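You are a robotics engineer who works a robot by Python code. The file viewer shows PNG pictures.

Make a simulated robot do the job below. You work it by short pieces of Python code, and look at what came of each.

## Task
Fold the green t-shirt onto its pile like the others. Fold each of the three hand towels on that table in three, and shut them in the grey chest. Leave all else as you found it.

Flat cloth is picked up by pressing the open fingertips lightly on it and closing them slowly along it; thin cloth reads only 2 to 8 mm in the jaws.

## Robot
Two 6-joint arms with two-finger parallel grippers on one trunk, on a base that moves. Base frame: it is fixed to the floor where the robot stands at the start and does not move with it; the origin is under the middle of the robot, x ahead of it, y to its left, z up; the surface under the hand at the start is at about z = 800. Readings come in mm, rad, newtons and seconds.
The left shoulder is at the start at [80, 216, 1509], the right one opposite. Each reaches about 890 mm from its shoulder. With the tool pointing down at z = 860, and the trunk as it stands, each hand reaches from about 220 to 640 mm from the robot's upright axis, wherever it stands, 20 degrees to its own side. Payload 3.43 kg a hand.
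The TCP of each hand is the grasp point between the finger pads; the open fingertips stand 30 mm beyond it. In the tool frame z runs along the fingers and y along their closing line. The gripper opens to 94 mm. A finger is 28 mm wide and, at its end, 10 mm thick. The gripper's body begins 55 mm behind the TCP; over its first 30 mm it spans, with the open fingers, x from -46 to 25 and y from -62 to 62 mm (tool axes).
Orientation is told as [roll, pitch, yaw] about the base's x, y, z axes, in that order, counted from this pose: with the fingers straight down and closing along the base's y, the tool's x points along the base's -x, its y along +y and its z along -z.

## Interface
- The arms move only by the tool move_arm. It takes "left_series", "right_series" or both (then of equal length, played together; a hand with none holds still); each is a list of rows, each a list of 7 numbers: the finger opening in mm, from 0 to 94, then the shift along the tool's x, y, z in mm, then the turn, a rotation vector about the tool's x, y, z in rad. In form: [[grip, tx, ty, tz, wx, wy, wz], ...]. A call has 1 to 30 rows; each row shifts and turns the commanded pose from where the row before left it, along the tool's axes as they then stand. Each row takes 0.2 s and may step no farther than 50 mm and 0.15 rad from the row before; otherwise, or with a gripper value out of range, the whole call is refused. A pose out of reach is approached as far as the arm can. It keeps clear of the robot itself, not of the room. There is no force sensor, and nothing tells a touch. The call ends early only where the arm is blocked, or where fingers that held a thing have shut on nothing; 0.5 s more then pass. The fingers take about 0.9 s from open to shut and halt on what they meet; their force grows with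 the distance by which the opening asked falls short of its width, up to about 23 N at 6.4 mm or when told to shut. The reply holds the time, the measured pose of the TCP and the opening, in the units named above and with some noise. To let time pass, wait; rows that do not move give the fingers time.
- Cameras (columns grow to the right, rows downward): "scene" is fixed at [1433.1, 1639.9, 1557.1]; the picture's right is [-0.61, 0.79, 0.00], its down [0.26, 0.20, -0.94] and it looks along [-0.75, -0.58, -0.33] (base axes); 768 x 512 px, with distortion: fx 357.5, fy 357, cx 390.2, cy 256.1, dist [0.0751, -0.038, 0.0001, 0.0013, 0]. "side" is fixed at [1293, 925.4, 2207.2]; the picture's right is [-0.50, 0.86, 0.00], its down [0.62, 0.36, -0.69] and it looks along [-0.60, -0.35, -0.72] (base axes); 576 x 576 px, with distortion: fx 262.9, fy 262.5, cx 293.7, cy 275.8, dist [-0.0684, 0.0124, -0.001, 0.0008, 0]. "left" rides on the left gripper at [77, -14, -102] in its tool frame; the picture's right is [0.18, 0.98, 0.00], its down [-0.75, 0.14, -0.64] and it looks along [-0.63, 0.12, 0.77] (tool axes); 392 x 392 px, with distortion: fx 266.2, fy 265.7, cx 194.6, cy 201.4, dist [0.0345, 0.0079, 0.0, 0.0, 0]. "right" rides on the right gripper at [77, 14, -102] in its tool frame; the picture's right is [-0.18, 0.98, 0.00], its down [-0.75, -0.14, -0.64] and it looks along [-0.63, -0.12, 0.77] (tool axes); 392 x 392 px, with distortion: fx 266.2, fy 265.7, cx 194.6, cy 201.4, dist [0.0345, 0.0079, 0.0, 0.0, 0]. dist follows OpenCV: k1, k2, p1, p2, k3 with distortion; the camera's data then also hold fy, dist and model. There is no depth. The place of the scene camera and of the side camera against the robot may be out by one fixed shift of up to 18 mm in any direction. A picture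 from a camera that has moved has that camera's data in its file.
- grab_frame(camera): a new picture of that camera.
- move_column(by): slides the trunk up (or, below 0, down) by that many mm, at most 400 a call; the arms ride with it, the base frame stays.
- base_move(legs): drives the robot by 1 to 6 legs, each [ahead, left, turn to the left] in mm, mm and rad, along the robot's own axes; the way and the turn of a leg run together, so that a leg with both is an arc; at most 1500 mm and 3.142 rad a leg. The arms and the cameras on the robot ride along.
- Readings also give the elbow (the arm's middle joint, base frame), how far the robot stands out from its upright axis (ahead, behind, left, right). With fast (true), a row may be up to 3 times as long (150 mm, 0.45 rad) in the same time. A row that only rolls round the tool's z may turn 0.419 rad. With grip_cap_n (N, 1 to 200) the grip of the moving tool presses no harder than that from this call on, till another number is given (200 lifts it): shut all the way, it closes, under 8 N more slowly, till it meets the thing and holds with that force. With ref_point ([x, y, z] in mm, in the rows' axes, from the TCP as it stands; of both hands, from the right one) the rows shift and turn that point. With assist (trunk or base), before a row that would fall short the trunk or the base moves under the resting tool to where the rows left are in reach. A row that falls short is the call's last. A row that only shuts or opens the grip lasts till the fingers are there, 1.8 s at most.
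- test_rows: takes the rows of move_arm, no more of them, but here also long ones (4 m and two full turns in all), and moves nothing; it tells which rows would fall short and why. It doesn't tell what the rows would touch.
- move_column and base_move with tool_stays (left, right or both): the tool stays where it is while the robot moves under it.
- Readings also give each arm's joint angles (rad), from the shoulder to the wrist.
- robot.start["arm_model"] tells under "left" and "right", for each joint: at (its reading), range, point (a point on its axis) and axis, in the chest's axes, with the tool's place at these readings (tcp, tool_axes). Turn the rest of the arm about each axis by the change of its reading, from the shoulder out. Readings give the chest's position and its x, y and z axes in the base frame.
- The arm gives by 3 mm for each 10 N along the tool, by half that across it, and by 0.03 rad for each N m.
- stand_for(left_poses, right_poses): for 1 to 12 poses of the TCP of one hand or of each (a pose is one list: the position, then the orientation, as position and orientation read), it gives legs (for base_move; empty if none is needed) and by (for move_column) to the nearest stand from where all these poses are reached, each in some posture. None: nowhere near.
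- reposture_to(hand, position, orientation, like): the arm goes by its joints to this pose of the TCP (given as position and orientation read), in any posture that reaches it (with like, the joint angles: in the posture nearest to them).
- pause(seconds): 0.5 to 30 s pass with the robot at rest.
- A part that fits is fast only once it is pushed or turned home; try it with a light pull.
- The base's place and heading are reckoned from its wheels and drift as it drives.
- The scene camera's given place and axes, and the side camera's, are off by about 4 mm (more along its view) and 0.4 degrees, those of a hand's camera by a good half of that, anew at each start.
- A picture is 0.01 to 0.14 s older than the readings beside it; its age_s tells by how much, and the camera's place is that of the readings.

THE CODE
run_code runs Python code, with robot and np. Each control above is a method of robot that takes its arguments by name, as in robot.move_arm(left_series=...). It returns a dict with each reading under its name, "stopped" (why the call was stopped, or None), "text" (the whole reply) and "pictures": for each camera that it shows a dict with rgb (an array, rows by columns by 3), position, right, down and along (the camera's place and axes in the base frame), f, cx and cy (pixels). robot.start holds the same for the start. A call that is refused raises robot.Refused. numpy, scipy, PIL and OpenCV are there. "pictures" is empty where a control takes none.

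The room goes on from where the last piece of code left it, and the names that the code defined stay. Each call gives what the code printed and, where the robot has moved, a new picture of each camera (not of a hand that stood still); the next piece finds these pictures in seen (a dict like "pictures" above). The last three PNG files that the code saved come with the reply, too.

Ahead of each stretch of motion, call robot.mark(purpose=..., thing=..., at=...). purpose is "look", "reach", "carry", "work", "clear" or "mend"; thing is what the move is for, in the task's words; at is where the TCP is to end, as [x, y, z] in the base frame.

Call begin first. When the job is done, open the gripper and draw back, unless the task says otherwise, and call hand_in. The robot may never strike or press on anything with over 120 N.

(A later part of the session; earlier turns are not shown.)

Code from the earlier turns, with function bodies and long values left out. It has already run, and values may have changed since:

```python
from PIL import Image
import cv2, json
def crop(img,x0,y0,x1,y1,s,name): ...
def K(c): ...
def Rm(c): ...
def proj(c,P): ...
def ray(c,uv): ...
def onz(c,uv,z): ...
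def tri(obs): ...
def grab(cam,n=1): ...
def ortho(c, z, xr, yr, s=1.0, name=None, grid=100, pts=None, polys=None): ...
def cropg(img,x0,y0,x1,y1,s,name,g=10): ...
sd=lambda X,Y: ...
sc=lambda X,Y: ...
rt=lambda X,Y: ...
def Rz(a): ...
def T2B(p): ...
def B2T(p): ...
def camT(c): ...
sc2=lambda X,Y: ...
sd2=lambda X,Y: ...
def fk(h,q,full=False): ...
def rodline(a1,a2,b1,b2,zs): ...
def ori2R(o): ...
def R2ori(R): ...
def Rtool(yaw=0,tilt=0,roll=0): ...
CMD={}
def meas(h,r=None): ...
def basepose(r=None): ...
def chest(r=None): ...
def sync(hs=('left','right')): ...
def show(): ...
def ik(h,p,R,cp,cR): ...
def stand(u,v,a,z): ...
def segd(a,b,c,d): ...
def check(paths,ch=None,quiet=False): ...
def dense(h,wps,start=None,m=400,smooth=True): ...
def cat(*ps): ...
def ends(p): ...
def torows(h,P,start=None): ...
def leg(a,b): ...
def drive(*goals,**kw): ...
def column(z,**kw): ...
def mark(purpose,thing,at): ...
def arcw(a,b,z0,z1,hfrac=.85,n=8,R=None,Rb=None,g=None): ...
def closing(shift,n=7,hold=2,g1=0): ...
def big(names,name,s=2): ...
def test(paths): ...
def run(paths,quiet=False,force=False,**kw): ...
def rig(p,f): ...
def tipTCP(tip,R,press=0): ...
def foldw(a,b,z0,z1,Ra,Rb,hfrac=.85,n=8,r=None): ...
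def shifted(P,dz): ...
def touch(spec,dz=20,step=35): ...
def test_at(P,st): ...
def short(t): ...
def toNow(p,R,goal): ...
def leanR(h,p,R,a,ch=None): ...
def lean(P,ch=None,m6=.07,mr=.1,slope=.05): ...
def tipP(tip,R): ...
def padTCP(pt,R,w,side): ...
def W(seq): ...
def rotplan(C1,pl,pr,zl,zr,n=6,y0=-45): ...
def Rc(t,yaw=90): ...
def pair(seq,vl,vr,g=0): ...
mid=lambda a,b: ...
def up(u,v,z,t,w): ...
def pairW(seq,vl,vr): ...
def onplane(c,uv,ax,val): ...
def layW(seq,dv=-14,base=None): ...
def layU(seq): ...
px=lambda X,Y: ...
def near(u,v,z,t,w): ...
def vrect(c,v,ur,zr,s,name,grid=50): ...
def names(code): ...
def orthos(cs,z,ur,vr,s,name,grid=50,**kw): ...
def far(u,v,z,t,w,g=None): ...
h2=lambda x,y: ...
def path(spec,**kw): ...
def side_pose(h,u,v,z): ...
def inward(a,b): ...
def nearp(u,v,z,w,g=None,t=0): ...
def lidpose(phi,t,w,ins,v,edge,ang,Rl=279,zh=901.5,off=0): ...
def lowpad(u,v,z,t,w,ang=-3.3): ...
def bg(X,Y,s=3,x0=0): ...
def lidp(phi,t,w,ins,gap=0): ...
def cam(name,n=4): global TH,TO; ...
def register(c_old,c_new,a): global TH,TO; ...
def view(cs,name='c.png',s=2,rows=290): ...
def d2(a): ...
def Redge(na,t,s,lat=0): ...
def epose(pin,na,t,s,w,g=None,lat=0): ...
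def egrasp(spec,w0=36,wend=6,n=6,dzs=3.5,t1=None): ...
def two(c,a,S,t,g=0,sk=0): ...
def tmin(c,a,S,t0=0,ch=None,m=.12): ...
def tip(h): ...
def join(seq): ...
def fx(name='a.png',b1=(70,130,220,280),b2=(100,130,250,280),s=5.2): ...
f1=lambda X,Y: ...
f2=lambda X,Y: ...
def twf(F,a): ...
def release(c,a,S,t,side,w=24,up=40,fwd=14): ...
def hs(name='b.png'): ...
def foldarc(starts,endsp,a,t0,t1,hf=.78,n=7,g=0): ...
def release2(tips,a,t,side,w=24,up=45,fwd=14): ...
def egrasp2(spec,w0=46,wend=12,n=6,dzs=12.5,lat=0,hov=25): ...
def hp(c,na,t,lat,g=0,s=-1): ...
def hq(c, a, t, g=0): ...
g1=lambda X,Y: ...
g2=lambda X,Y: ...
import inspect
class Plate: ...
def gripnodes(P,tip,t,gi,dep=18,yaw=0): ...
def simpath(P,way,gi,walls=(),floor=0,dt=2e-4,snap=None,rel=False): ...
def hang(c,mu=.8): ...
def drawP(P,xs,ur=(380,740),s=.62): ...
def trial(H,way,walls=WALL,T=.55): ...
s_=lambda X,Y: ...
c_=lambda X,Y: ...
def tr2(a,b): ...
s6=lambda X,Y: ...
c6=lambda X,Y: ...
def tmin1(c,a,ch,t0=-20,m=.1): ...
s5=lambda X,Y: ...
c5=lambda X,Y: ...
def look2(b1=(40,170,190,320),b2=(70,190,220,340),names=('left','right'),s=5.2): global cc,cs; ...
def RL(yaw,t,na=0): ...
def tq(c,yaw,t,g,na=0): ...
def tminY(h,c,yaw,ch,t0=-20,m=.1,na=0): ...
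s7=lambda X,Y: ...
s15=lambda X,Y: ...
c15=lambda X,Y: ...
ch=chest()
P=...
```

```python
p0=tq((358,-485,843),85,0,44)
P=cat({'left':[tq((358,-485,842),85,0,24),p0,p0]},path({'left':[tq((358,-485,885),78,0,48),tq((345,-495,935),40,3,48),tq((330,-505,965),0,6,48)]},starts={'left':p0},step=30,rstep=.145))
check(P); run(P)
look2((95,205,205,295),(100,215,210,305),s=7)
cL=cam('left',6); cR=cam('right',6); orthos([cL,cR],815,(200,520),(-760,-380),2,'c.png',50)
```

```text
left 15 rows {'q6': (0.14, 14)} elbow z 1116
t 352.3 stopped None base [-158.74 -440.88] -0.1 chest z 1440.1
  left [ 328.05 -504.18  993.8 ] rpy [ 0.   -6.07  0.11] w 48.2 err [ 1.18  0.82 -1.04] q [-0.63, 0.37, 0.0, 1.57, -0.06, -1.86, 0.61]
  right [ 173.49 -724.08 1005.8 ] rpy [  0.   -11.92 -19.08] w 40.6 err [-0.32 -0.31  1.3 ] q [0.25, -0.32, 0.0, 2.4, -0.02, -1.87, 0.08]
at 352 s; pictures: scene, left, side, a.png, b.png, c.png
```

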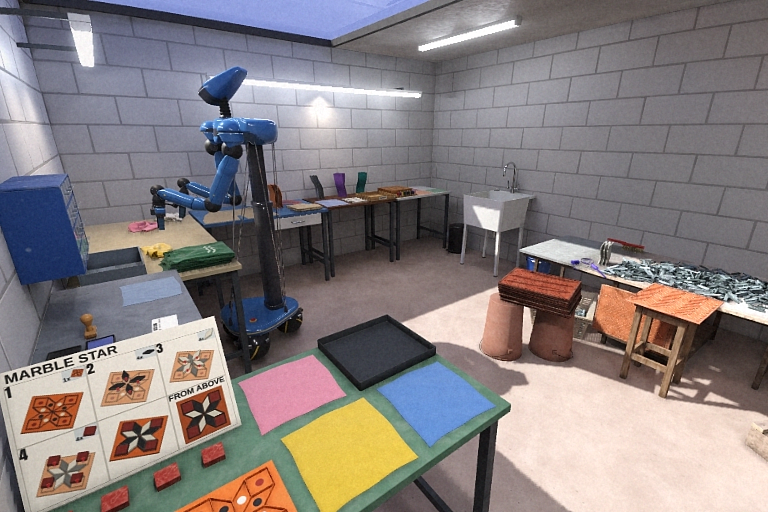

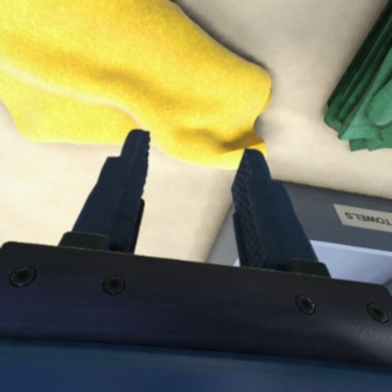

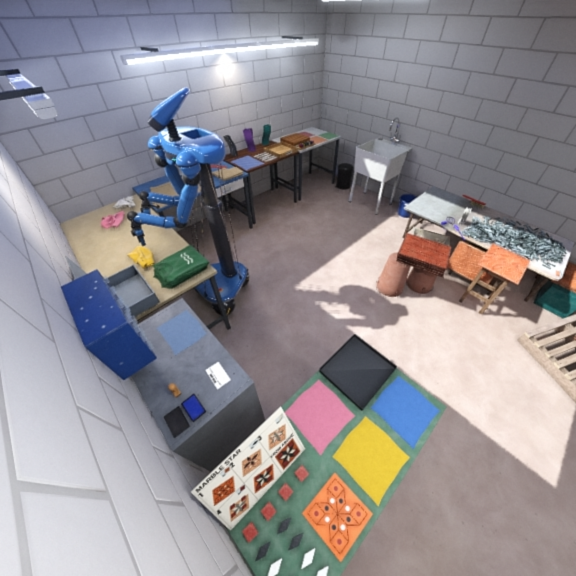

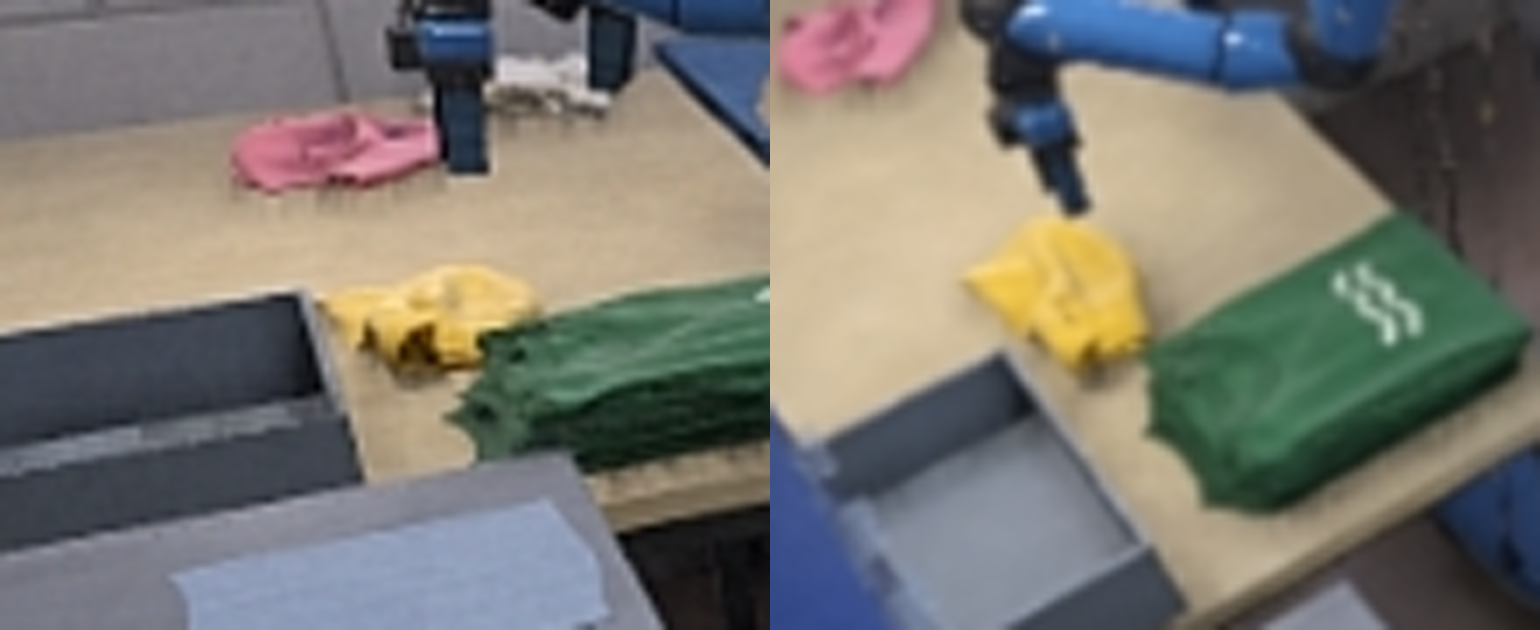

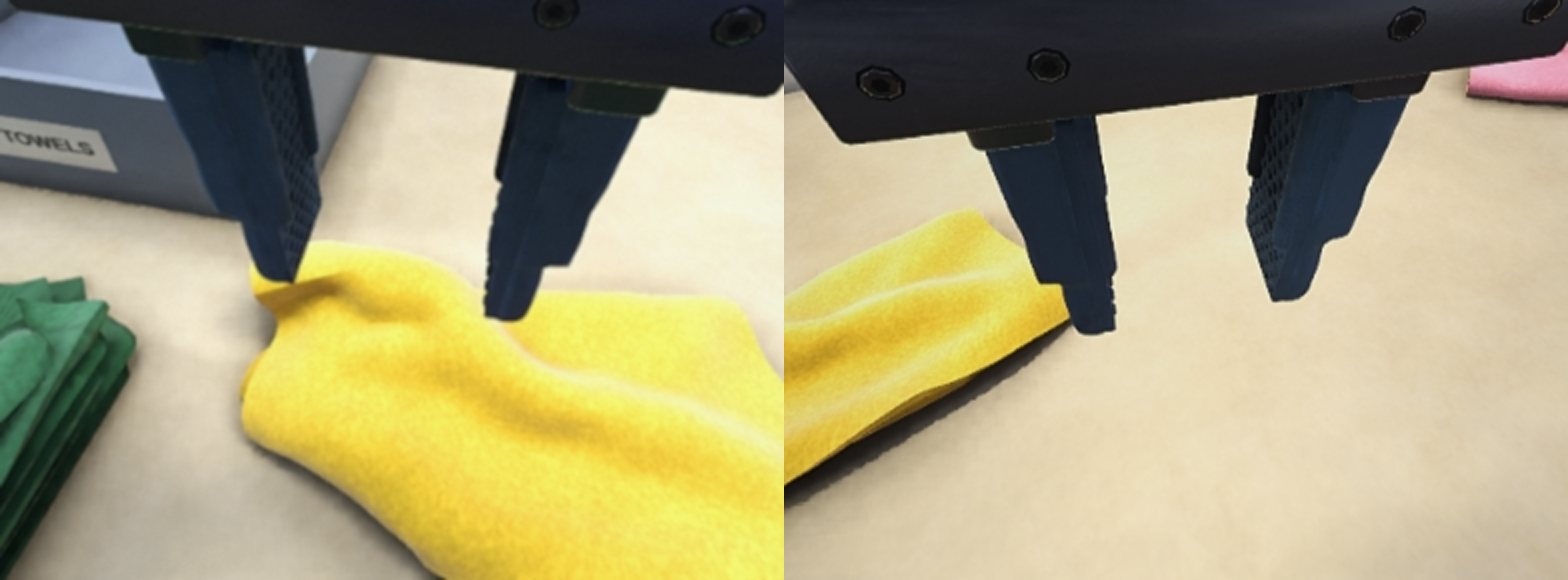

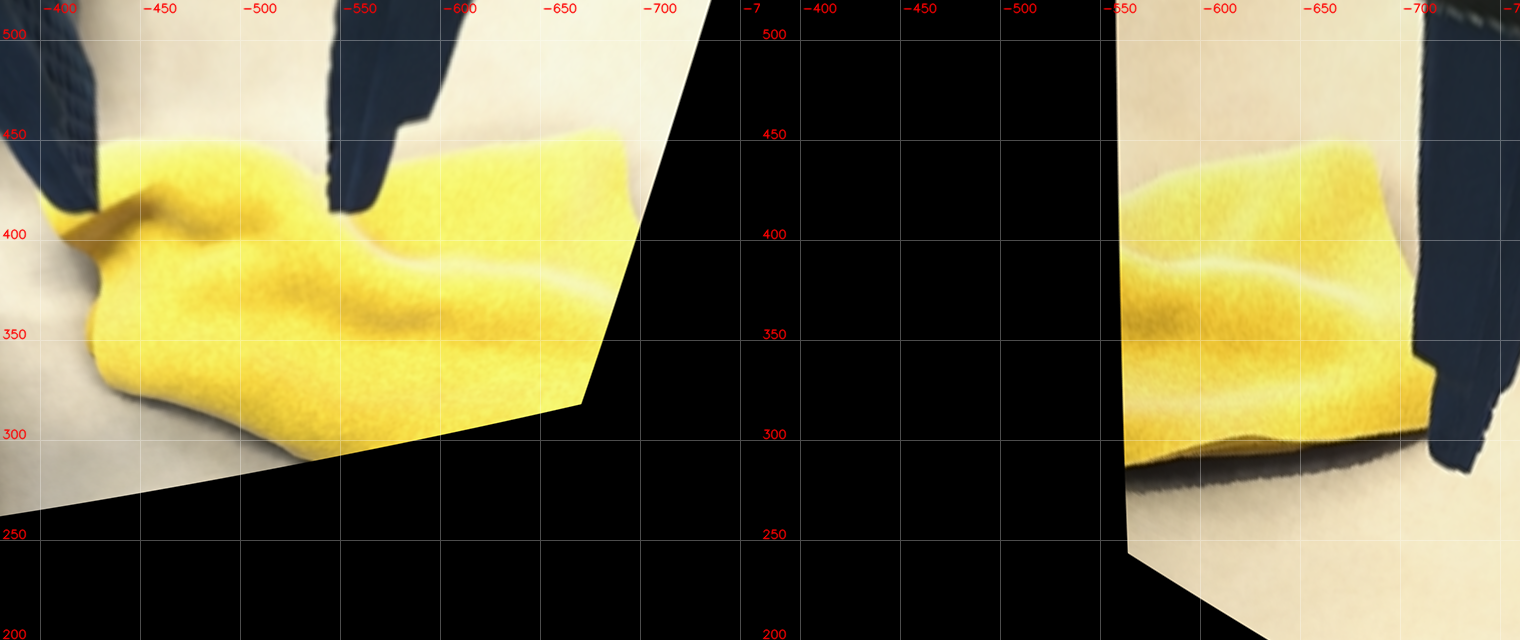

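```python
cs=cam('scene',24); cc=cam('side',24)
fx('a.png',(136,232,180,266),(122,240,166,274),18)
Image.fromarray(cv2.resize(cL['rgb'][:200],None,fx=4,fy=4,interpolation=cv2.INTER_CUBIC)[::-1,::-1]).save('b.png')
```

```text
at 352 s; pictures: a.png, b.png
```

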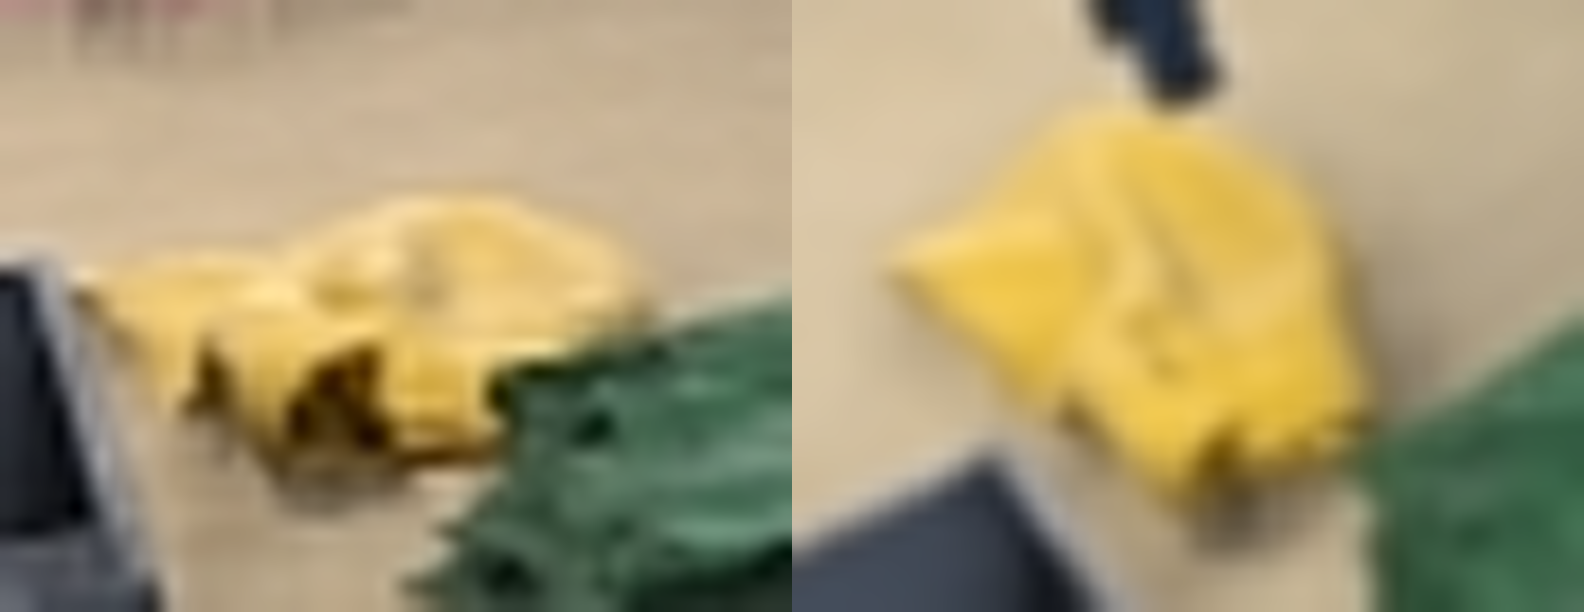

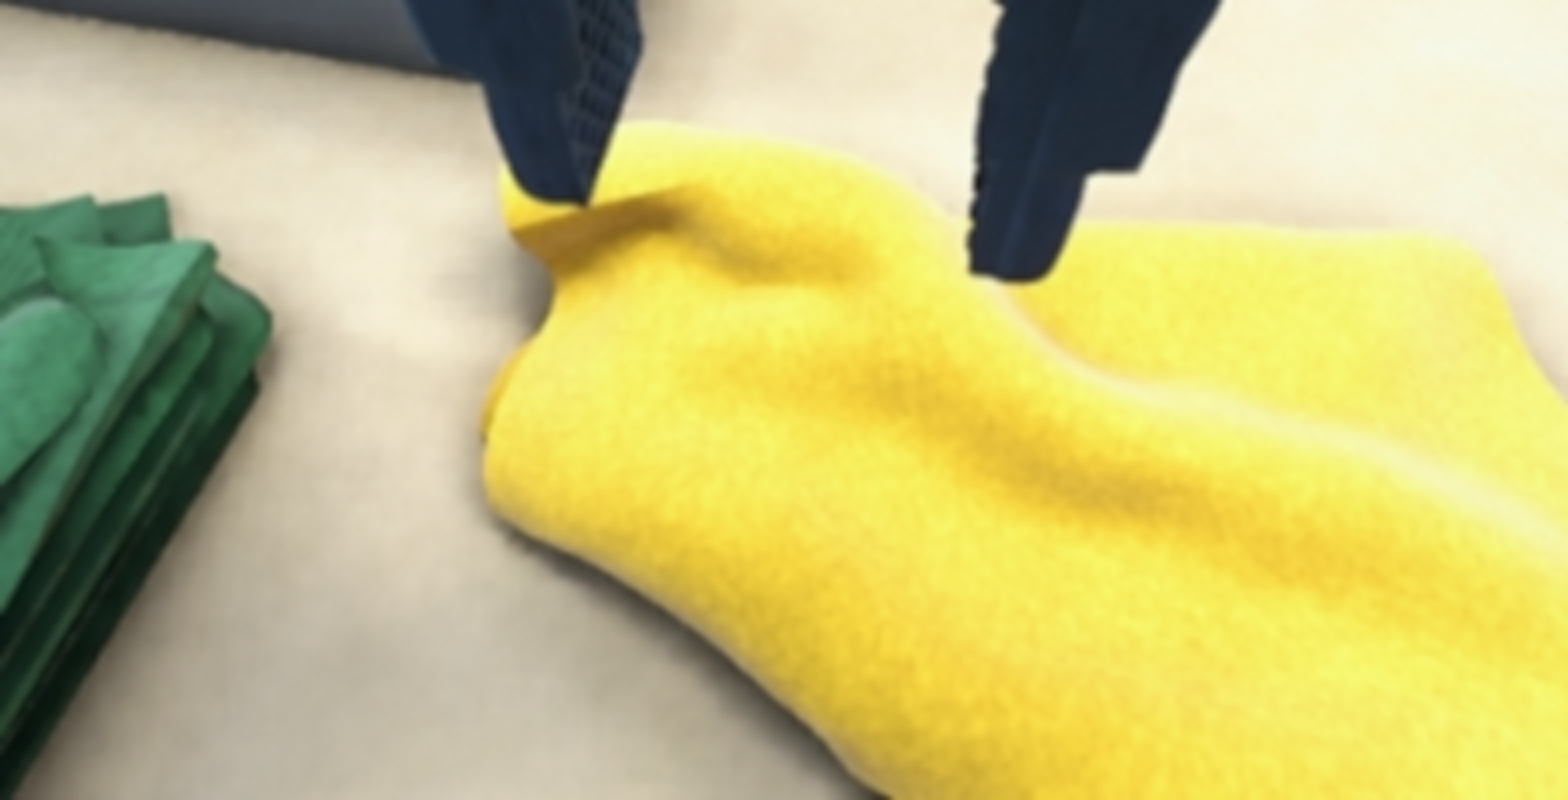

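```python
SS={'left':1,'right':-1}
def tminH(h,c,a,ch,t0=-30,m=.1):
    for t in np.arange(t0,100,2.):
        R=Redge(a,t,SS[h])
        if min(ik(h,np.array(c)-30*R[:,2],R,*ch)[3].values())>m: return int(t)
b=basepose()
for Hs in (1360,1330,1300):
    ch=stand(b[0],b[1],0,Hs); print(Hs,[tminH(h,c,5,ch) for h,c in (('left',(400,-470,812)),('right',(420,-645,809)),('left',(420,-470,890)),('right',(430,-645,890)),('left',(500,-470,1060)),('right',(520,-645,1060)))])
print([tminH(h,c,5,chest()) for h,c in (('left',(415,-470,1010)),('right',(430,-645,1010)))])
for st in ((-165,-432,8),(-168,-430,10),(-172,-425,12)):
  for Hs in (1360,1330,1300):
    ch=stand(*st,Hs); print(st,Hs,[tmin((u,-220,z),0,180,t0=-20,ch=ch,m=.08) for u,z in ((570,1075),(640,1000),(645,955),(590,900),(530,840))])
```

```text
1360 [-14, -20, -20, 2, 18, 24]
1330 [-18, -24, -22, 8, 26, 28]
1300 [-22, -2, 10, 14, 30, 34]
[4, 10]
(-165, -432, 8) 1360 [np.float64(10.0), np.float64(34.0), np.float64(42.0), np.float64(28.0), np.float64(18.0)]
(-165, -432, 8) 1330 [np.float64(10.0), np.float64(30.0), np.float64(36.0), np.float64(24.0), np.float64(14.0)]
(-165, -432, 8) 1300 [np.float64(10.0), np.float64(28.0), np.float64(34.0), np.float64(22.0), np.float64(10.0)]
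(-168, -430, 10) 1360 [np.float64(8.0), np.float64(30.0), np.float64(38.0), np.float64(26.0), np.float64(16.0)]
(-168, -430, 10) 1330 [np.float64(8.0), np.float64(28.0), np.float64(34.0), np.float64(22.0), np.float64(12.0)]
(-168, -430, 10) 1300 [np.float64(8.0), np.float64(26.0), np.float64(32.0), np.float64(18.0), np.float64(8.0)]
(-172, -425, 12) 1360 [np.float64(10.0), np.float64(34.0), np.float64(40.0), np.float64(28.0), np.float64(16.0)]
(-172, -425, 12) 1330 [np.float64(10.0), np.float64(32.0), np.float64(36.0), np.float64(24.0), np.float64(12.0)]
(-172, -425, 12) 1300 [np.float64(10.0), np.float64(30.0), np.float64(34.0), np.float64(22.0), np.float64(10.0)]
at 352 s; pictures: none, as the robot has not moved
```

```python
def hq2(h,c,a,t,g=0):
    R=Redge(a,t,SS[h]); return (np.array(c,float)-30*R[:,2],R,g)
mark('reach','yellow hand towel',(420,-556,840))
P=path({'left':[hq2('left',(412,-468,1003),5,8,48)],'right':[hq2('right',(428,-645,1003),5,12,48)]},step=35,rstep=.145)
check(P); run(P,quiet=True)
column(1320); sync()
look2((95,205,205,295),(100,215,210,305),s=7)
cL=cam('left',6); cR=cam('right',6); orthos([cL,cR],815,(250,520),(-760,-380),2,'c.png',50)
```

```text
left 15 rows {'q6': (0.14, 8)} elbow z 1117
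right 15 rows {'q4': (0.19, 0), 'q6': (0.1, 8)} elbow z 1076
arm gap 178 at 14
t 357.8 stopped None base [-158.74 -440.88] -0.1 chest z 1319.7
  left [ 408.8  -468.75  913.1 ] rpy [  8.08   0.   -84.69] w 48.2 err [0. 0. 0.] q [-0.49, 0.53, 0.0, 1.45, -0.08, -1.86, -1.01]
  right [ 421.33 -645.51  913.7 ] rpy [-11.97  -0.17  94.99] w 46.9 err [0. 0. 0.] q [-0.01, 0.36, 0.0, 1.72, 0.02, -1.87, -1.64]
at 358 s; pictures: scene, right, left, side, a.png, b.png, c.png
```

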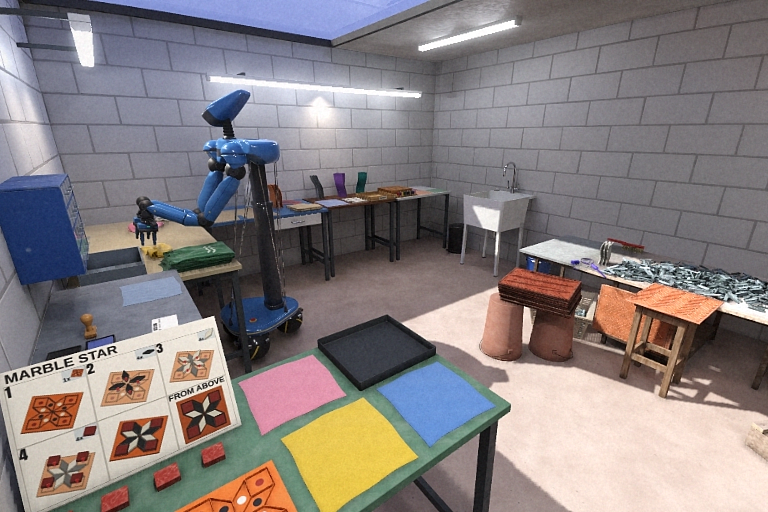

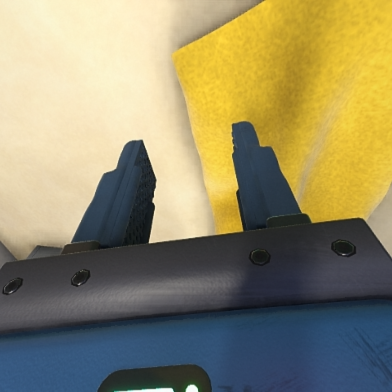

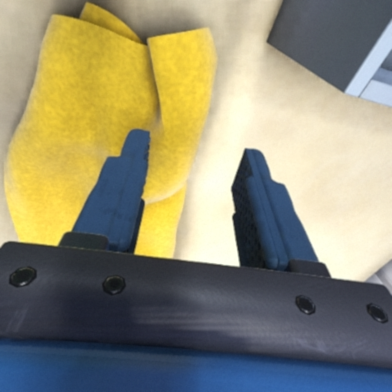

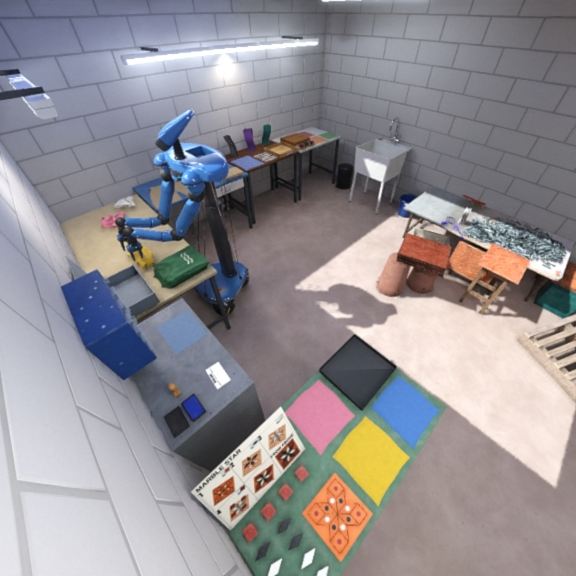

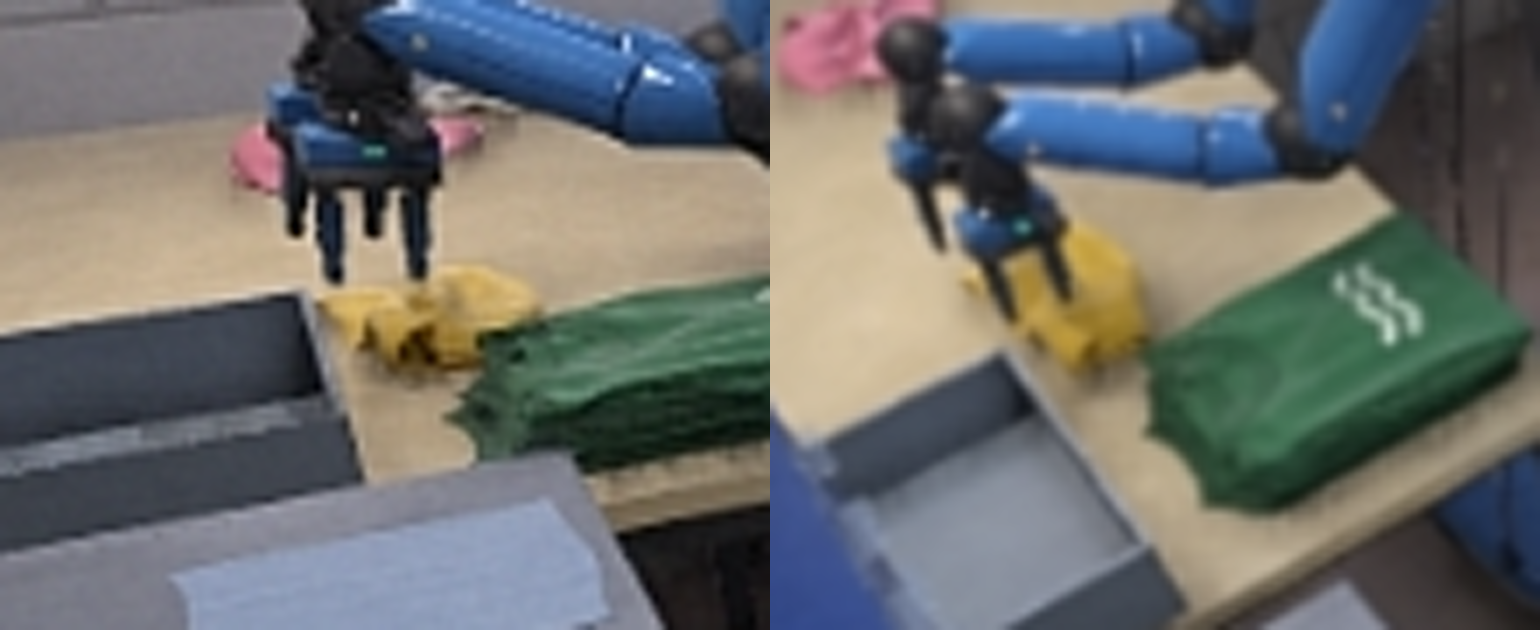

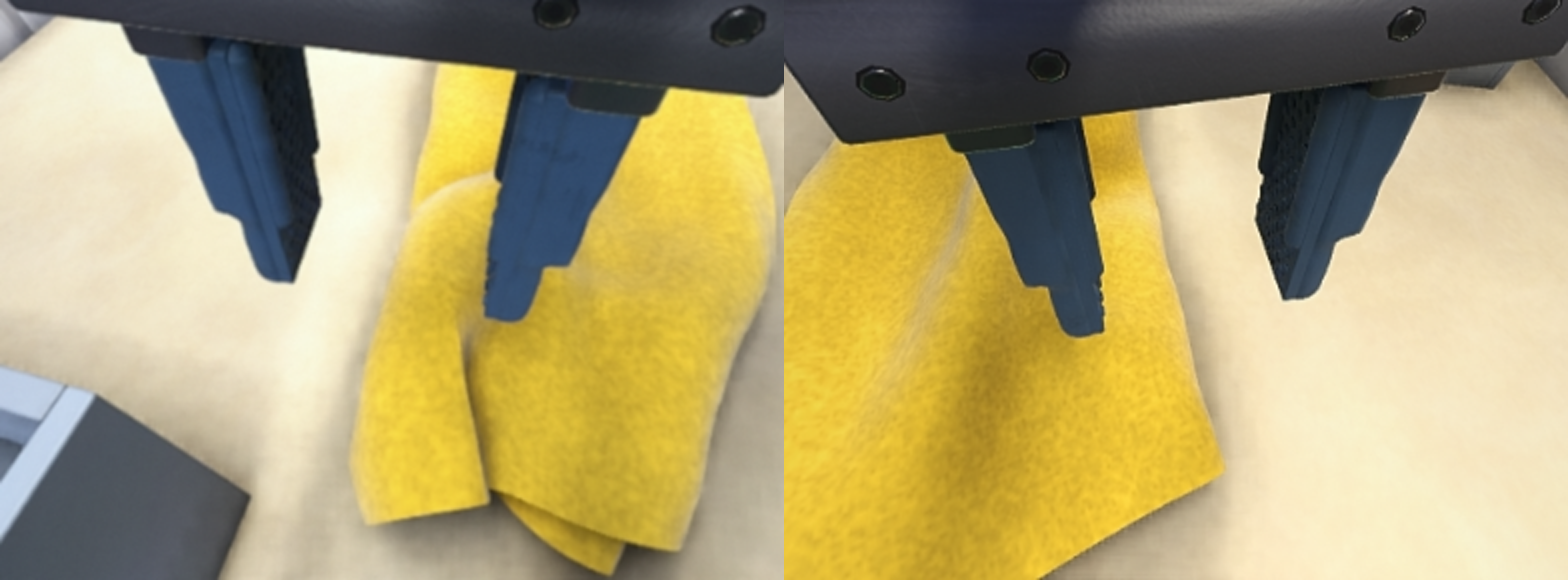

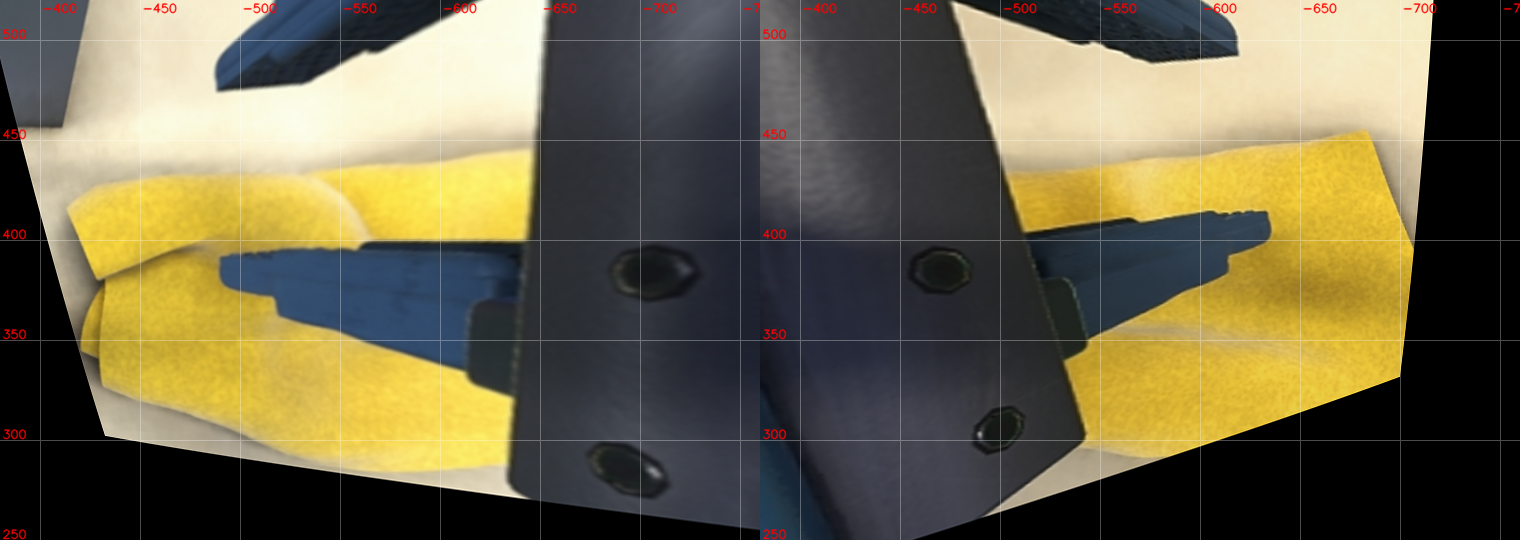

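```python
PaL,PbL,PcL=egrasp2({'left':((403,-470,812),185,-1)},w0=46,wend=16,dzs=12,hov=36)
PaR,PbR,PcR=egrasp2({'right':((416,-646,809),185,1)},w0=46,wend=14,dzs=9.5,hov=39)
def merge(*Ps):
    out={}; n=max(len(v) for P in Ps for v in P.values())
    for P in Ps:
        for h,v in P.items(): out[h]=list(v)+[v[-1]]*(n-len(v))
    return out
P=cat(merge(PaL,PaR),merge(PbL,PbR),merge(PcL,PcR)); check(P); run(P)
big(['left','right'],'b.png',2)
```

```text
left 18 rows {'reach': (-0.26, 14), 'q6': (0.14, 0)} elbow z 1033
right 18 rows {'reach': (0.2, 17), 'q6': (0.05, 2)} elbow z 1000
arm gap 177 at 9
left 18 rows {'reach': (-0.26, 14), 'q6': (0.14, 0)} elbow z 1033
right 18 rows {'reach': (0.2, 17), 'q6': (0.05, 2)} elbow z 1000
arm gap 177 at 9
Traceback (most recent call last):
  File "code179", line 8, in <module>
    P=cat(merge(PaL,PaR),merge(PbL,PbR),merge(PcL,PcR)); check(P); run(P)
                                                                   ~~~^^^
  File "code24", line 10, in run
    if 'every row is in reach' not in t and not force: check(paths); raise RuntimeError('not run: '+t)
                                                                     ^^^^^^^^^^^^^^^^^^^^^^^^^^^^^^^^^
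RuntimeError: not run: left hand would fall short: row 14 (row 14: the arm is stretched; short by 1.0 mm and 0.087 rad; the last pose is in reach with the trunk moved by -100.0 mm; with assist the robot looks for a place from which the rows are in reach)
at 358 s; pictures: scene, side
```

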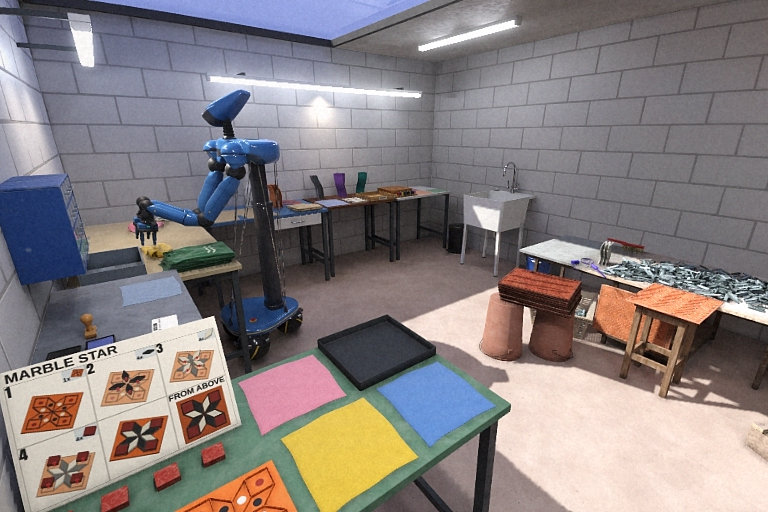

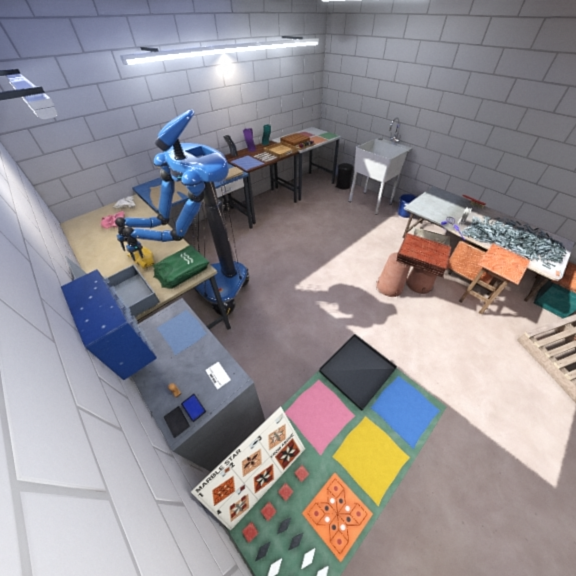

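```python
def egrasp3(h,p,na,s,w0=46,wend=14,n=6,dzs=9.5,hov=36,tmax=30,lat=0):
    tt=lambda w:min(tmax,np.degrees(np.arcsin(dzs/(w+10))))
    Pa=path({h:[epose(np.array(p)+[0,0,hov],na,tt(w0),s,w0,lat=lat)]},step=35,rstep=.145)
    Pb=path({h:[epose(p,na,tt(w0),s,w0,lat=lat)]},step=11,starts=ends(Pa)); L=[]
    for i in range(1,n+3):
        g=w0*(1-min(i/n,1)); wm=max(w0*(1-np.clip((i-.5)/n,0,1)),wend); L.append(epose(p,na,tt(wm),s,wm,g,lat=lat))
    return Pa,Pb,{h:L}
A=egrasp3('left',(403,-470,811),185,-1,wend=16,dzs=11,tmax=18.5); B=egrasp3('right',(416,-646,809),185,1,hov=38)
P=cat(*[merge(x,y) for x,y in zip(A,B)]); check(P); run(P)
big(['left','right'],'b.png',2)
```

```text
left 17 rows {'reach': (0.06, 12), 'q6': (0.14, 0)} elbow z 1032
right 17 rows {'reach': (0.2, 16), 'q6': (0.05, 2)} elbow z 1000
arm gap 175 at 13
t 366.4 stopped None base [-158.74 -440.88] -0.1 chest z 1319.7
  left [ 422.4  -468.61  841.8 ] rpy [-18.39   0.11 -84.97] w 7.3 err [ 2.36 -0.1   4.89] q [-0.4, 0.9, 0.0, 0.5, 0.15, -1.69, -1.09]
  right [ 434.31 -645.04  836.  ] rpy [23.32  0.11 94.99] w 8.9 err [ 0.07 -0.63  2.22] q [-0.03, 0.78, 0.0, 0.7, -0.02, -1.89, -1.63]
at 366 s; pictures: scene, right, left, side, b.png
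```

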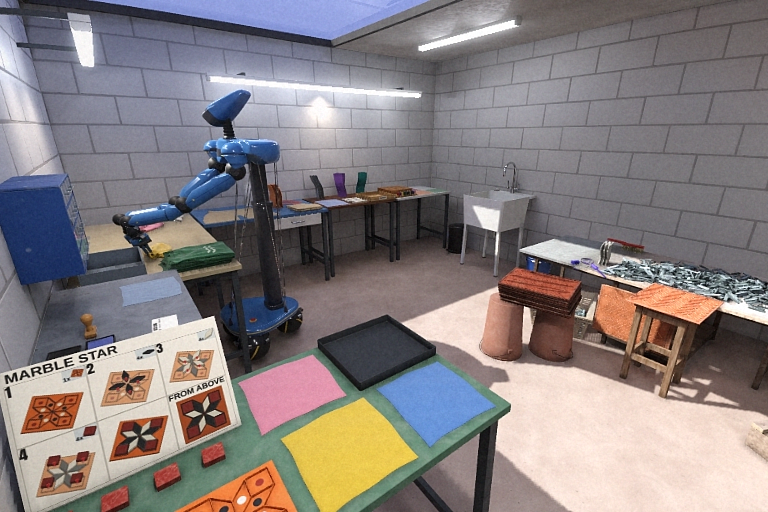

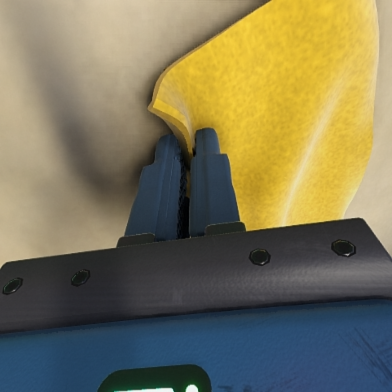

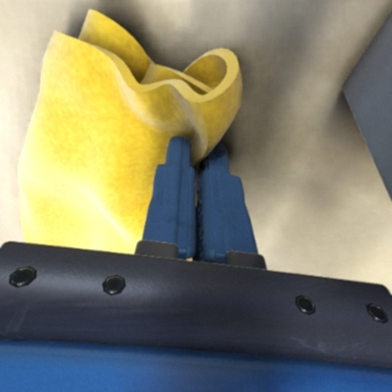

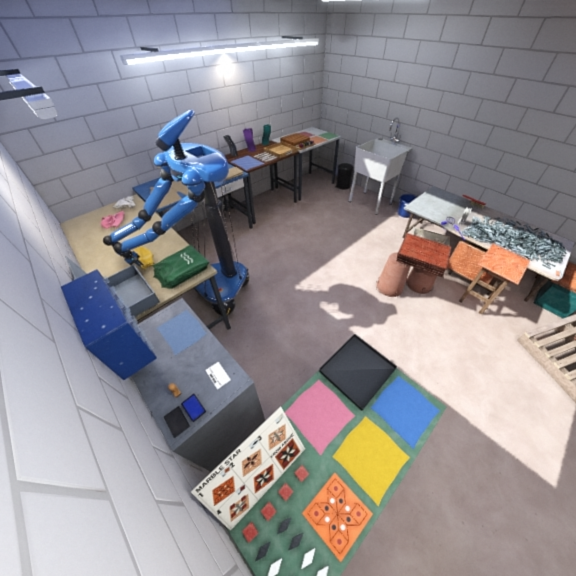

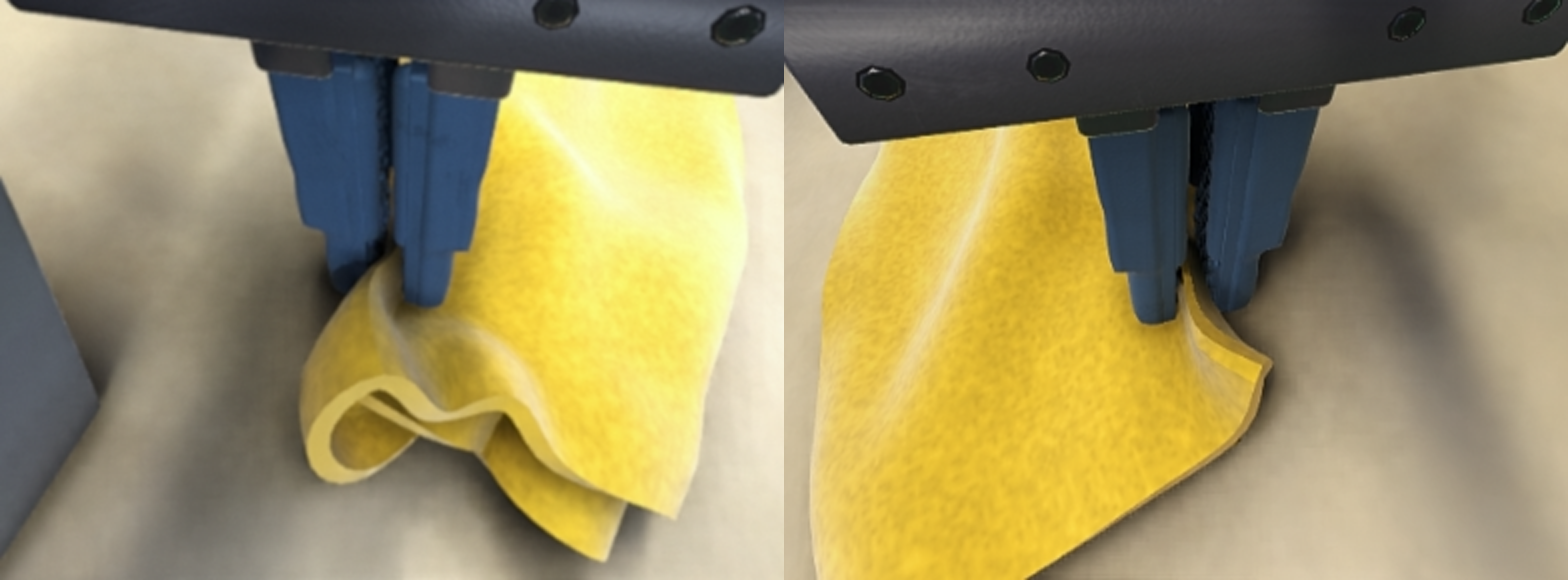

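```python
mark('carry','yellow hand towel',(530,-220,870))
tl=CMD['left'][0]+30*CMD['left'][1][:,2]; tr_=CMD['right'][0]+30*CMD['right'][1][:,2]; print(tl,tr_)
def W2(L): return {h:[two(c,a,S,t)[h] for c,a,S,t in L] for h in SS}
L=[((418,-560,850),4,178,-8),((435,-568,905),3,182,10),((470,-572,970),2,184,20),((505,-572,1035),0,184,26)]
P=path(W2(L),step=28,rstep=.13); check(P); run(P)
look2((85,195,195,285),(90,205,200,295),s=7)
```

```text
[ 410.56 -469.34  808.46] [ 422.4  -645.44  806.23]
left 11 rows {'reach': (0.2, 0), 'q6': (0.13, 2)} elbow z 1038
right 11 rows {'q6': (0.02, 2)} elbow z 1008
arm gap 176 at 0
t 369.2 stopped None base [-158.74 -440.88] -0.1 chest z 1319.7
  left [ 492.56 -479.6  1060.8 ] rpy [ 26.13   0.   -90.07] w 5.9 err [ 0.71  0.4  -1.16] q [-0.49, 0.74, 0.0, 1.5, -0.22, -1.83, -1.18]
  right [ 491.94 -663.49 1061.5 ] rpy [-26.13   0.23  90.01] w 6.9 err [ 0.09  0.51 -0.46] q [0.02, 0.6, 0.0, 1.79, 0.0, -1.93, -1.58]
at 370 s; pictures: scene, right, left, side, a.png, b.png
```

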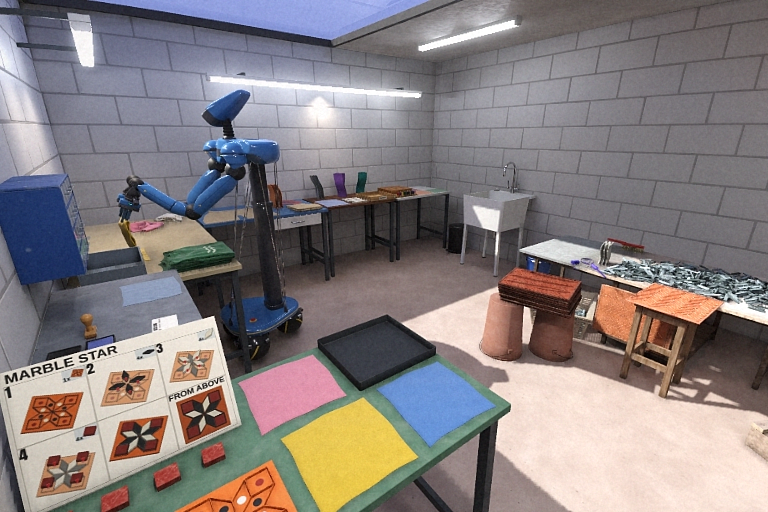

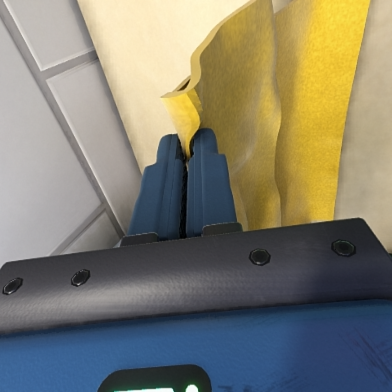

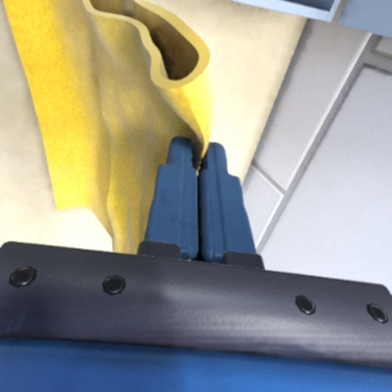

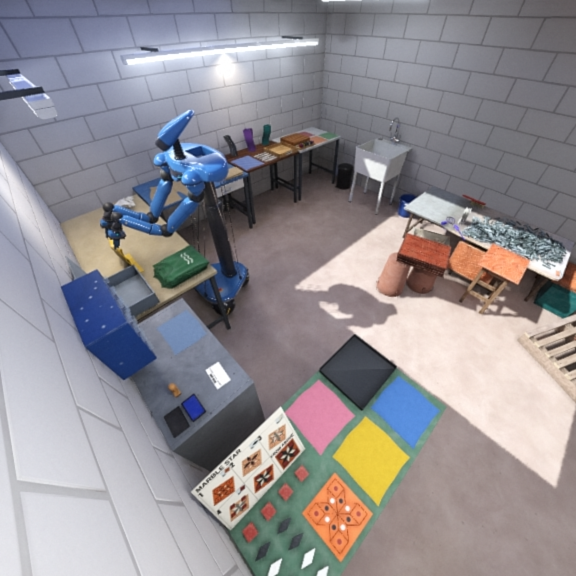

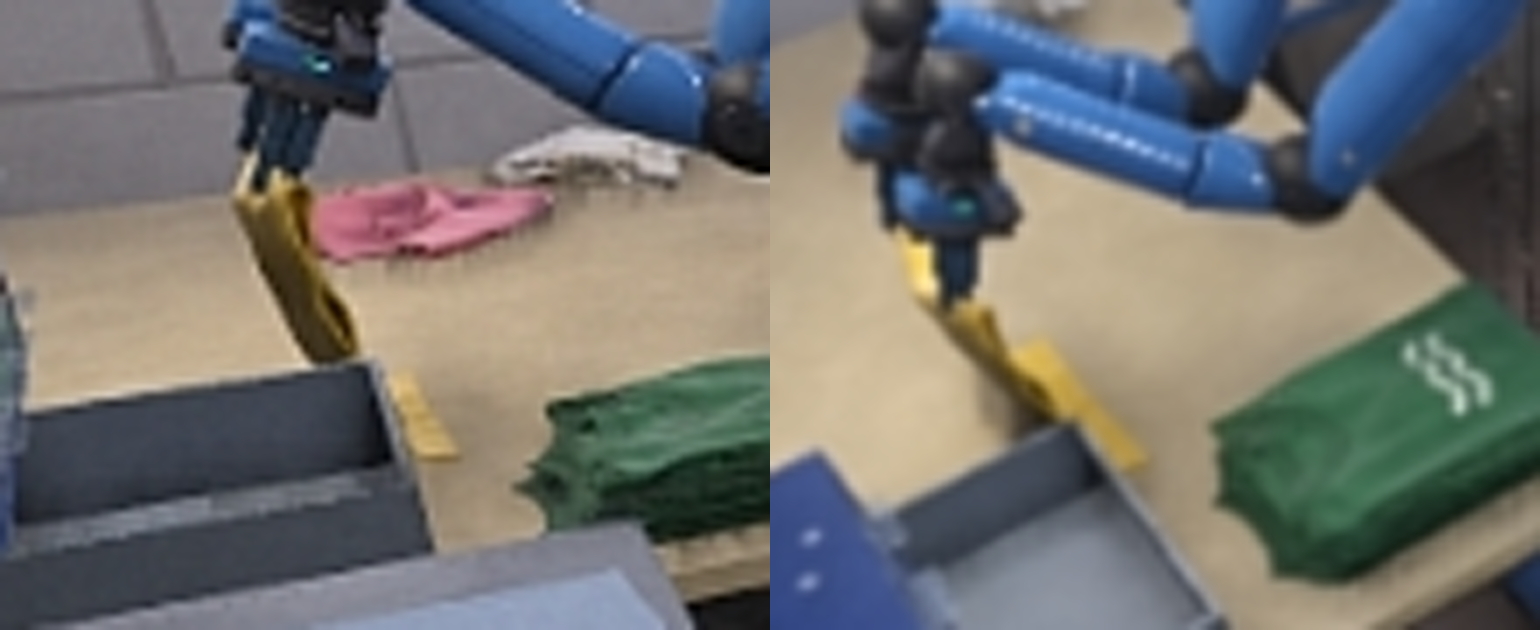

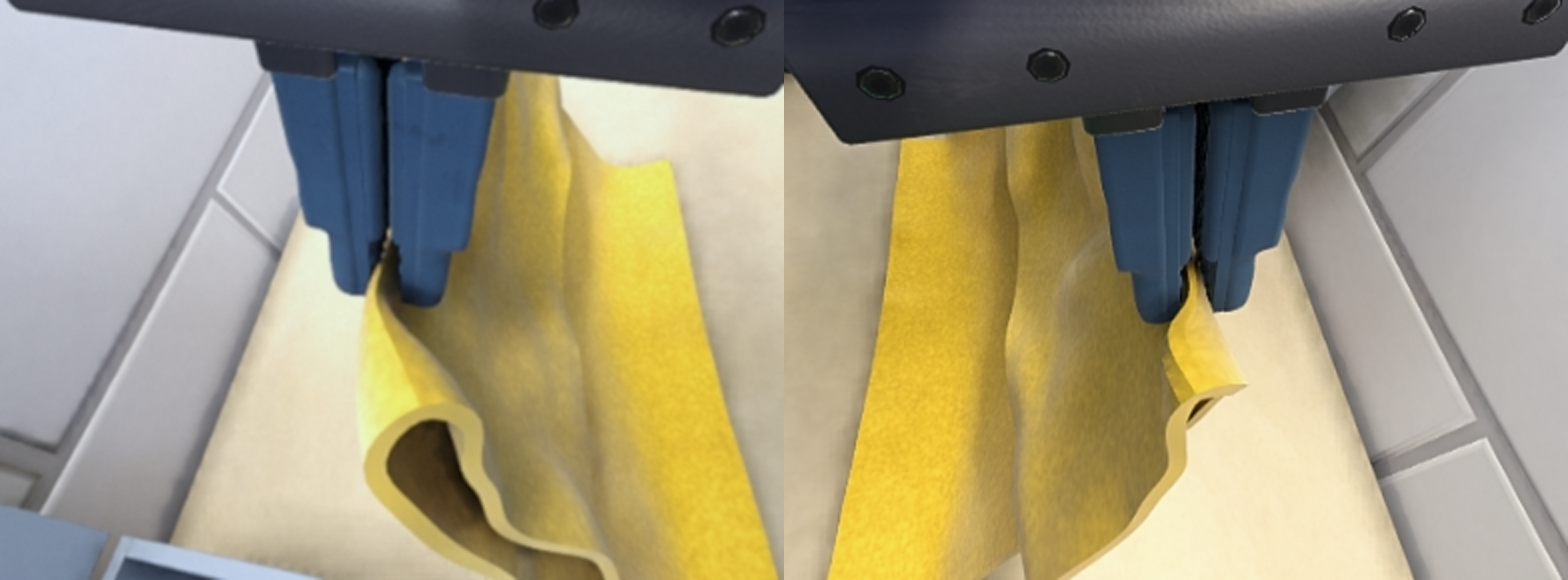

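```python
cL=cam('left',6); cR=cam('right',6); cs=cam('scene',16); cc=cam('side',16)
orthos([cL,cR],803,(330,600),(-760,-380),2,'c.png',50)
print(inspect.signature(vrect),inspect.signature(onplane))
def vrectU(c,u,vr,zr,s,grid=50):
    V=vr[1]-(np.arange(int((vr[1]-vr[0])*s))+.5)/s; Z=zr[1]-(np.arange(int((zr[1]-zr[0])*s))+.5)/s
    ZZ,VV=np.meshgrid(Z,V,indexing='ij'); uv=np.nan_to_num(proj(c,np.stack([np.full_like(ZZ,u),VV,ZZ],-1)),nan=-100).astype(np.float32)
    im=cv2.remap(c['rgb'],uv[...,0],uv[...,1],cv2.INTER_CUBIC); ov=im.copy()
    for z in range(int(np.ceil(zr[0]/grid))*grid,int(zr[1]),grid): y=int((zr[1]-z)*s); cv2.line(ov,(0,y),(9999,y),(255,255,255)); cv2.putText(im,str(z),(2,y-2),0,.4,(255,0,0))
    for v in range(int(np.ceil(vr[0]/grid))*grid,int(vr[1]),grid): x=int((vr[1]-v)*s); cv2.line(ov,(x,0),(x,9999),(255,255,255)); cv2.putText(im,str(v),(x+2,12),0,.4,(255,0,0))
    return cv2.addWeighted(ov,.25,im,.75,0)
Image.fromarray(np.hstack([vrectU(c,503,(-760,-380),(780,1080),2) for c in (cL,cR)])).save('b.png')
fx('a.png',(110,212,160,266),(102,232,152,286),15)
```

```text
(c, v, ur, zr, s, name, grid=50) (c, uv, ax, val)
at 370 s; pictures: c.png, b.png, a.png
```

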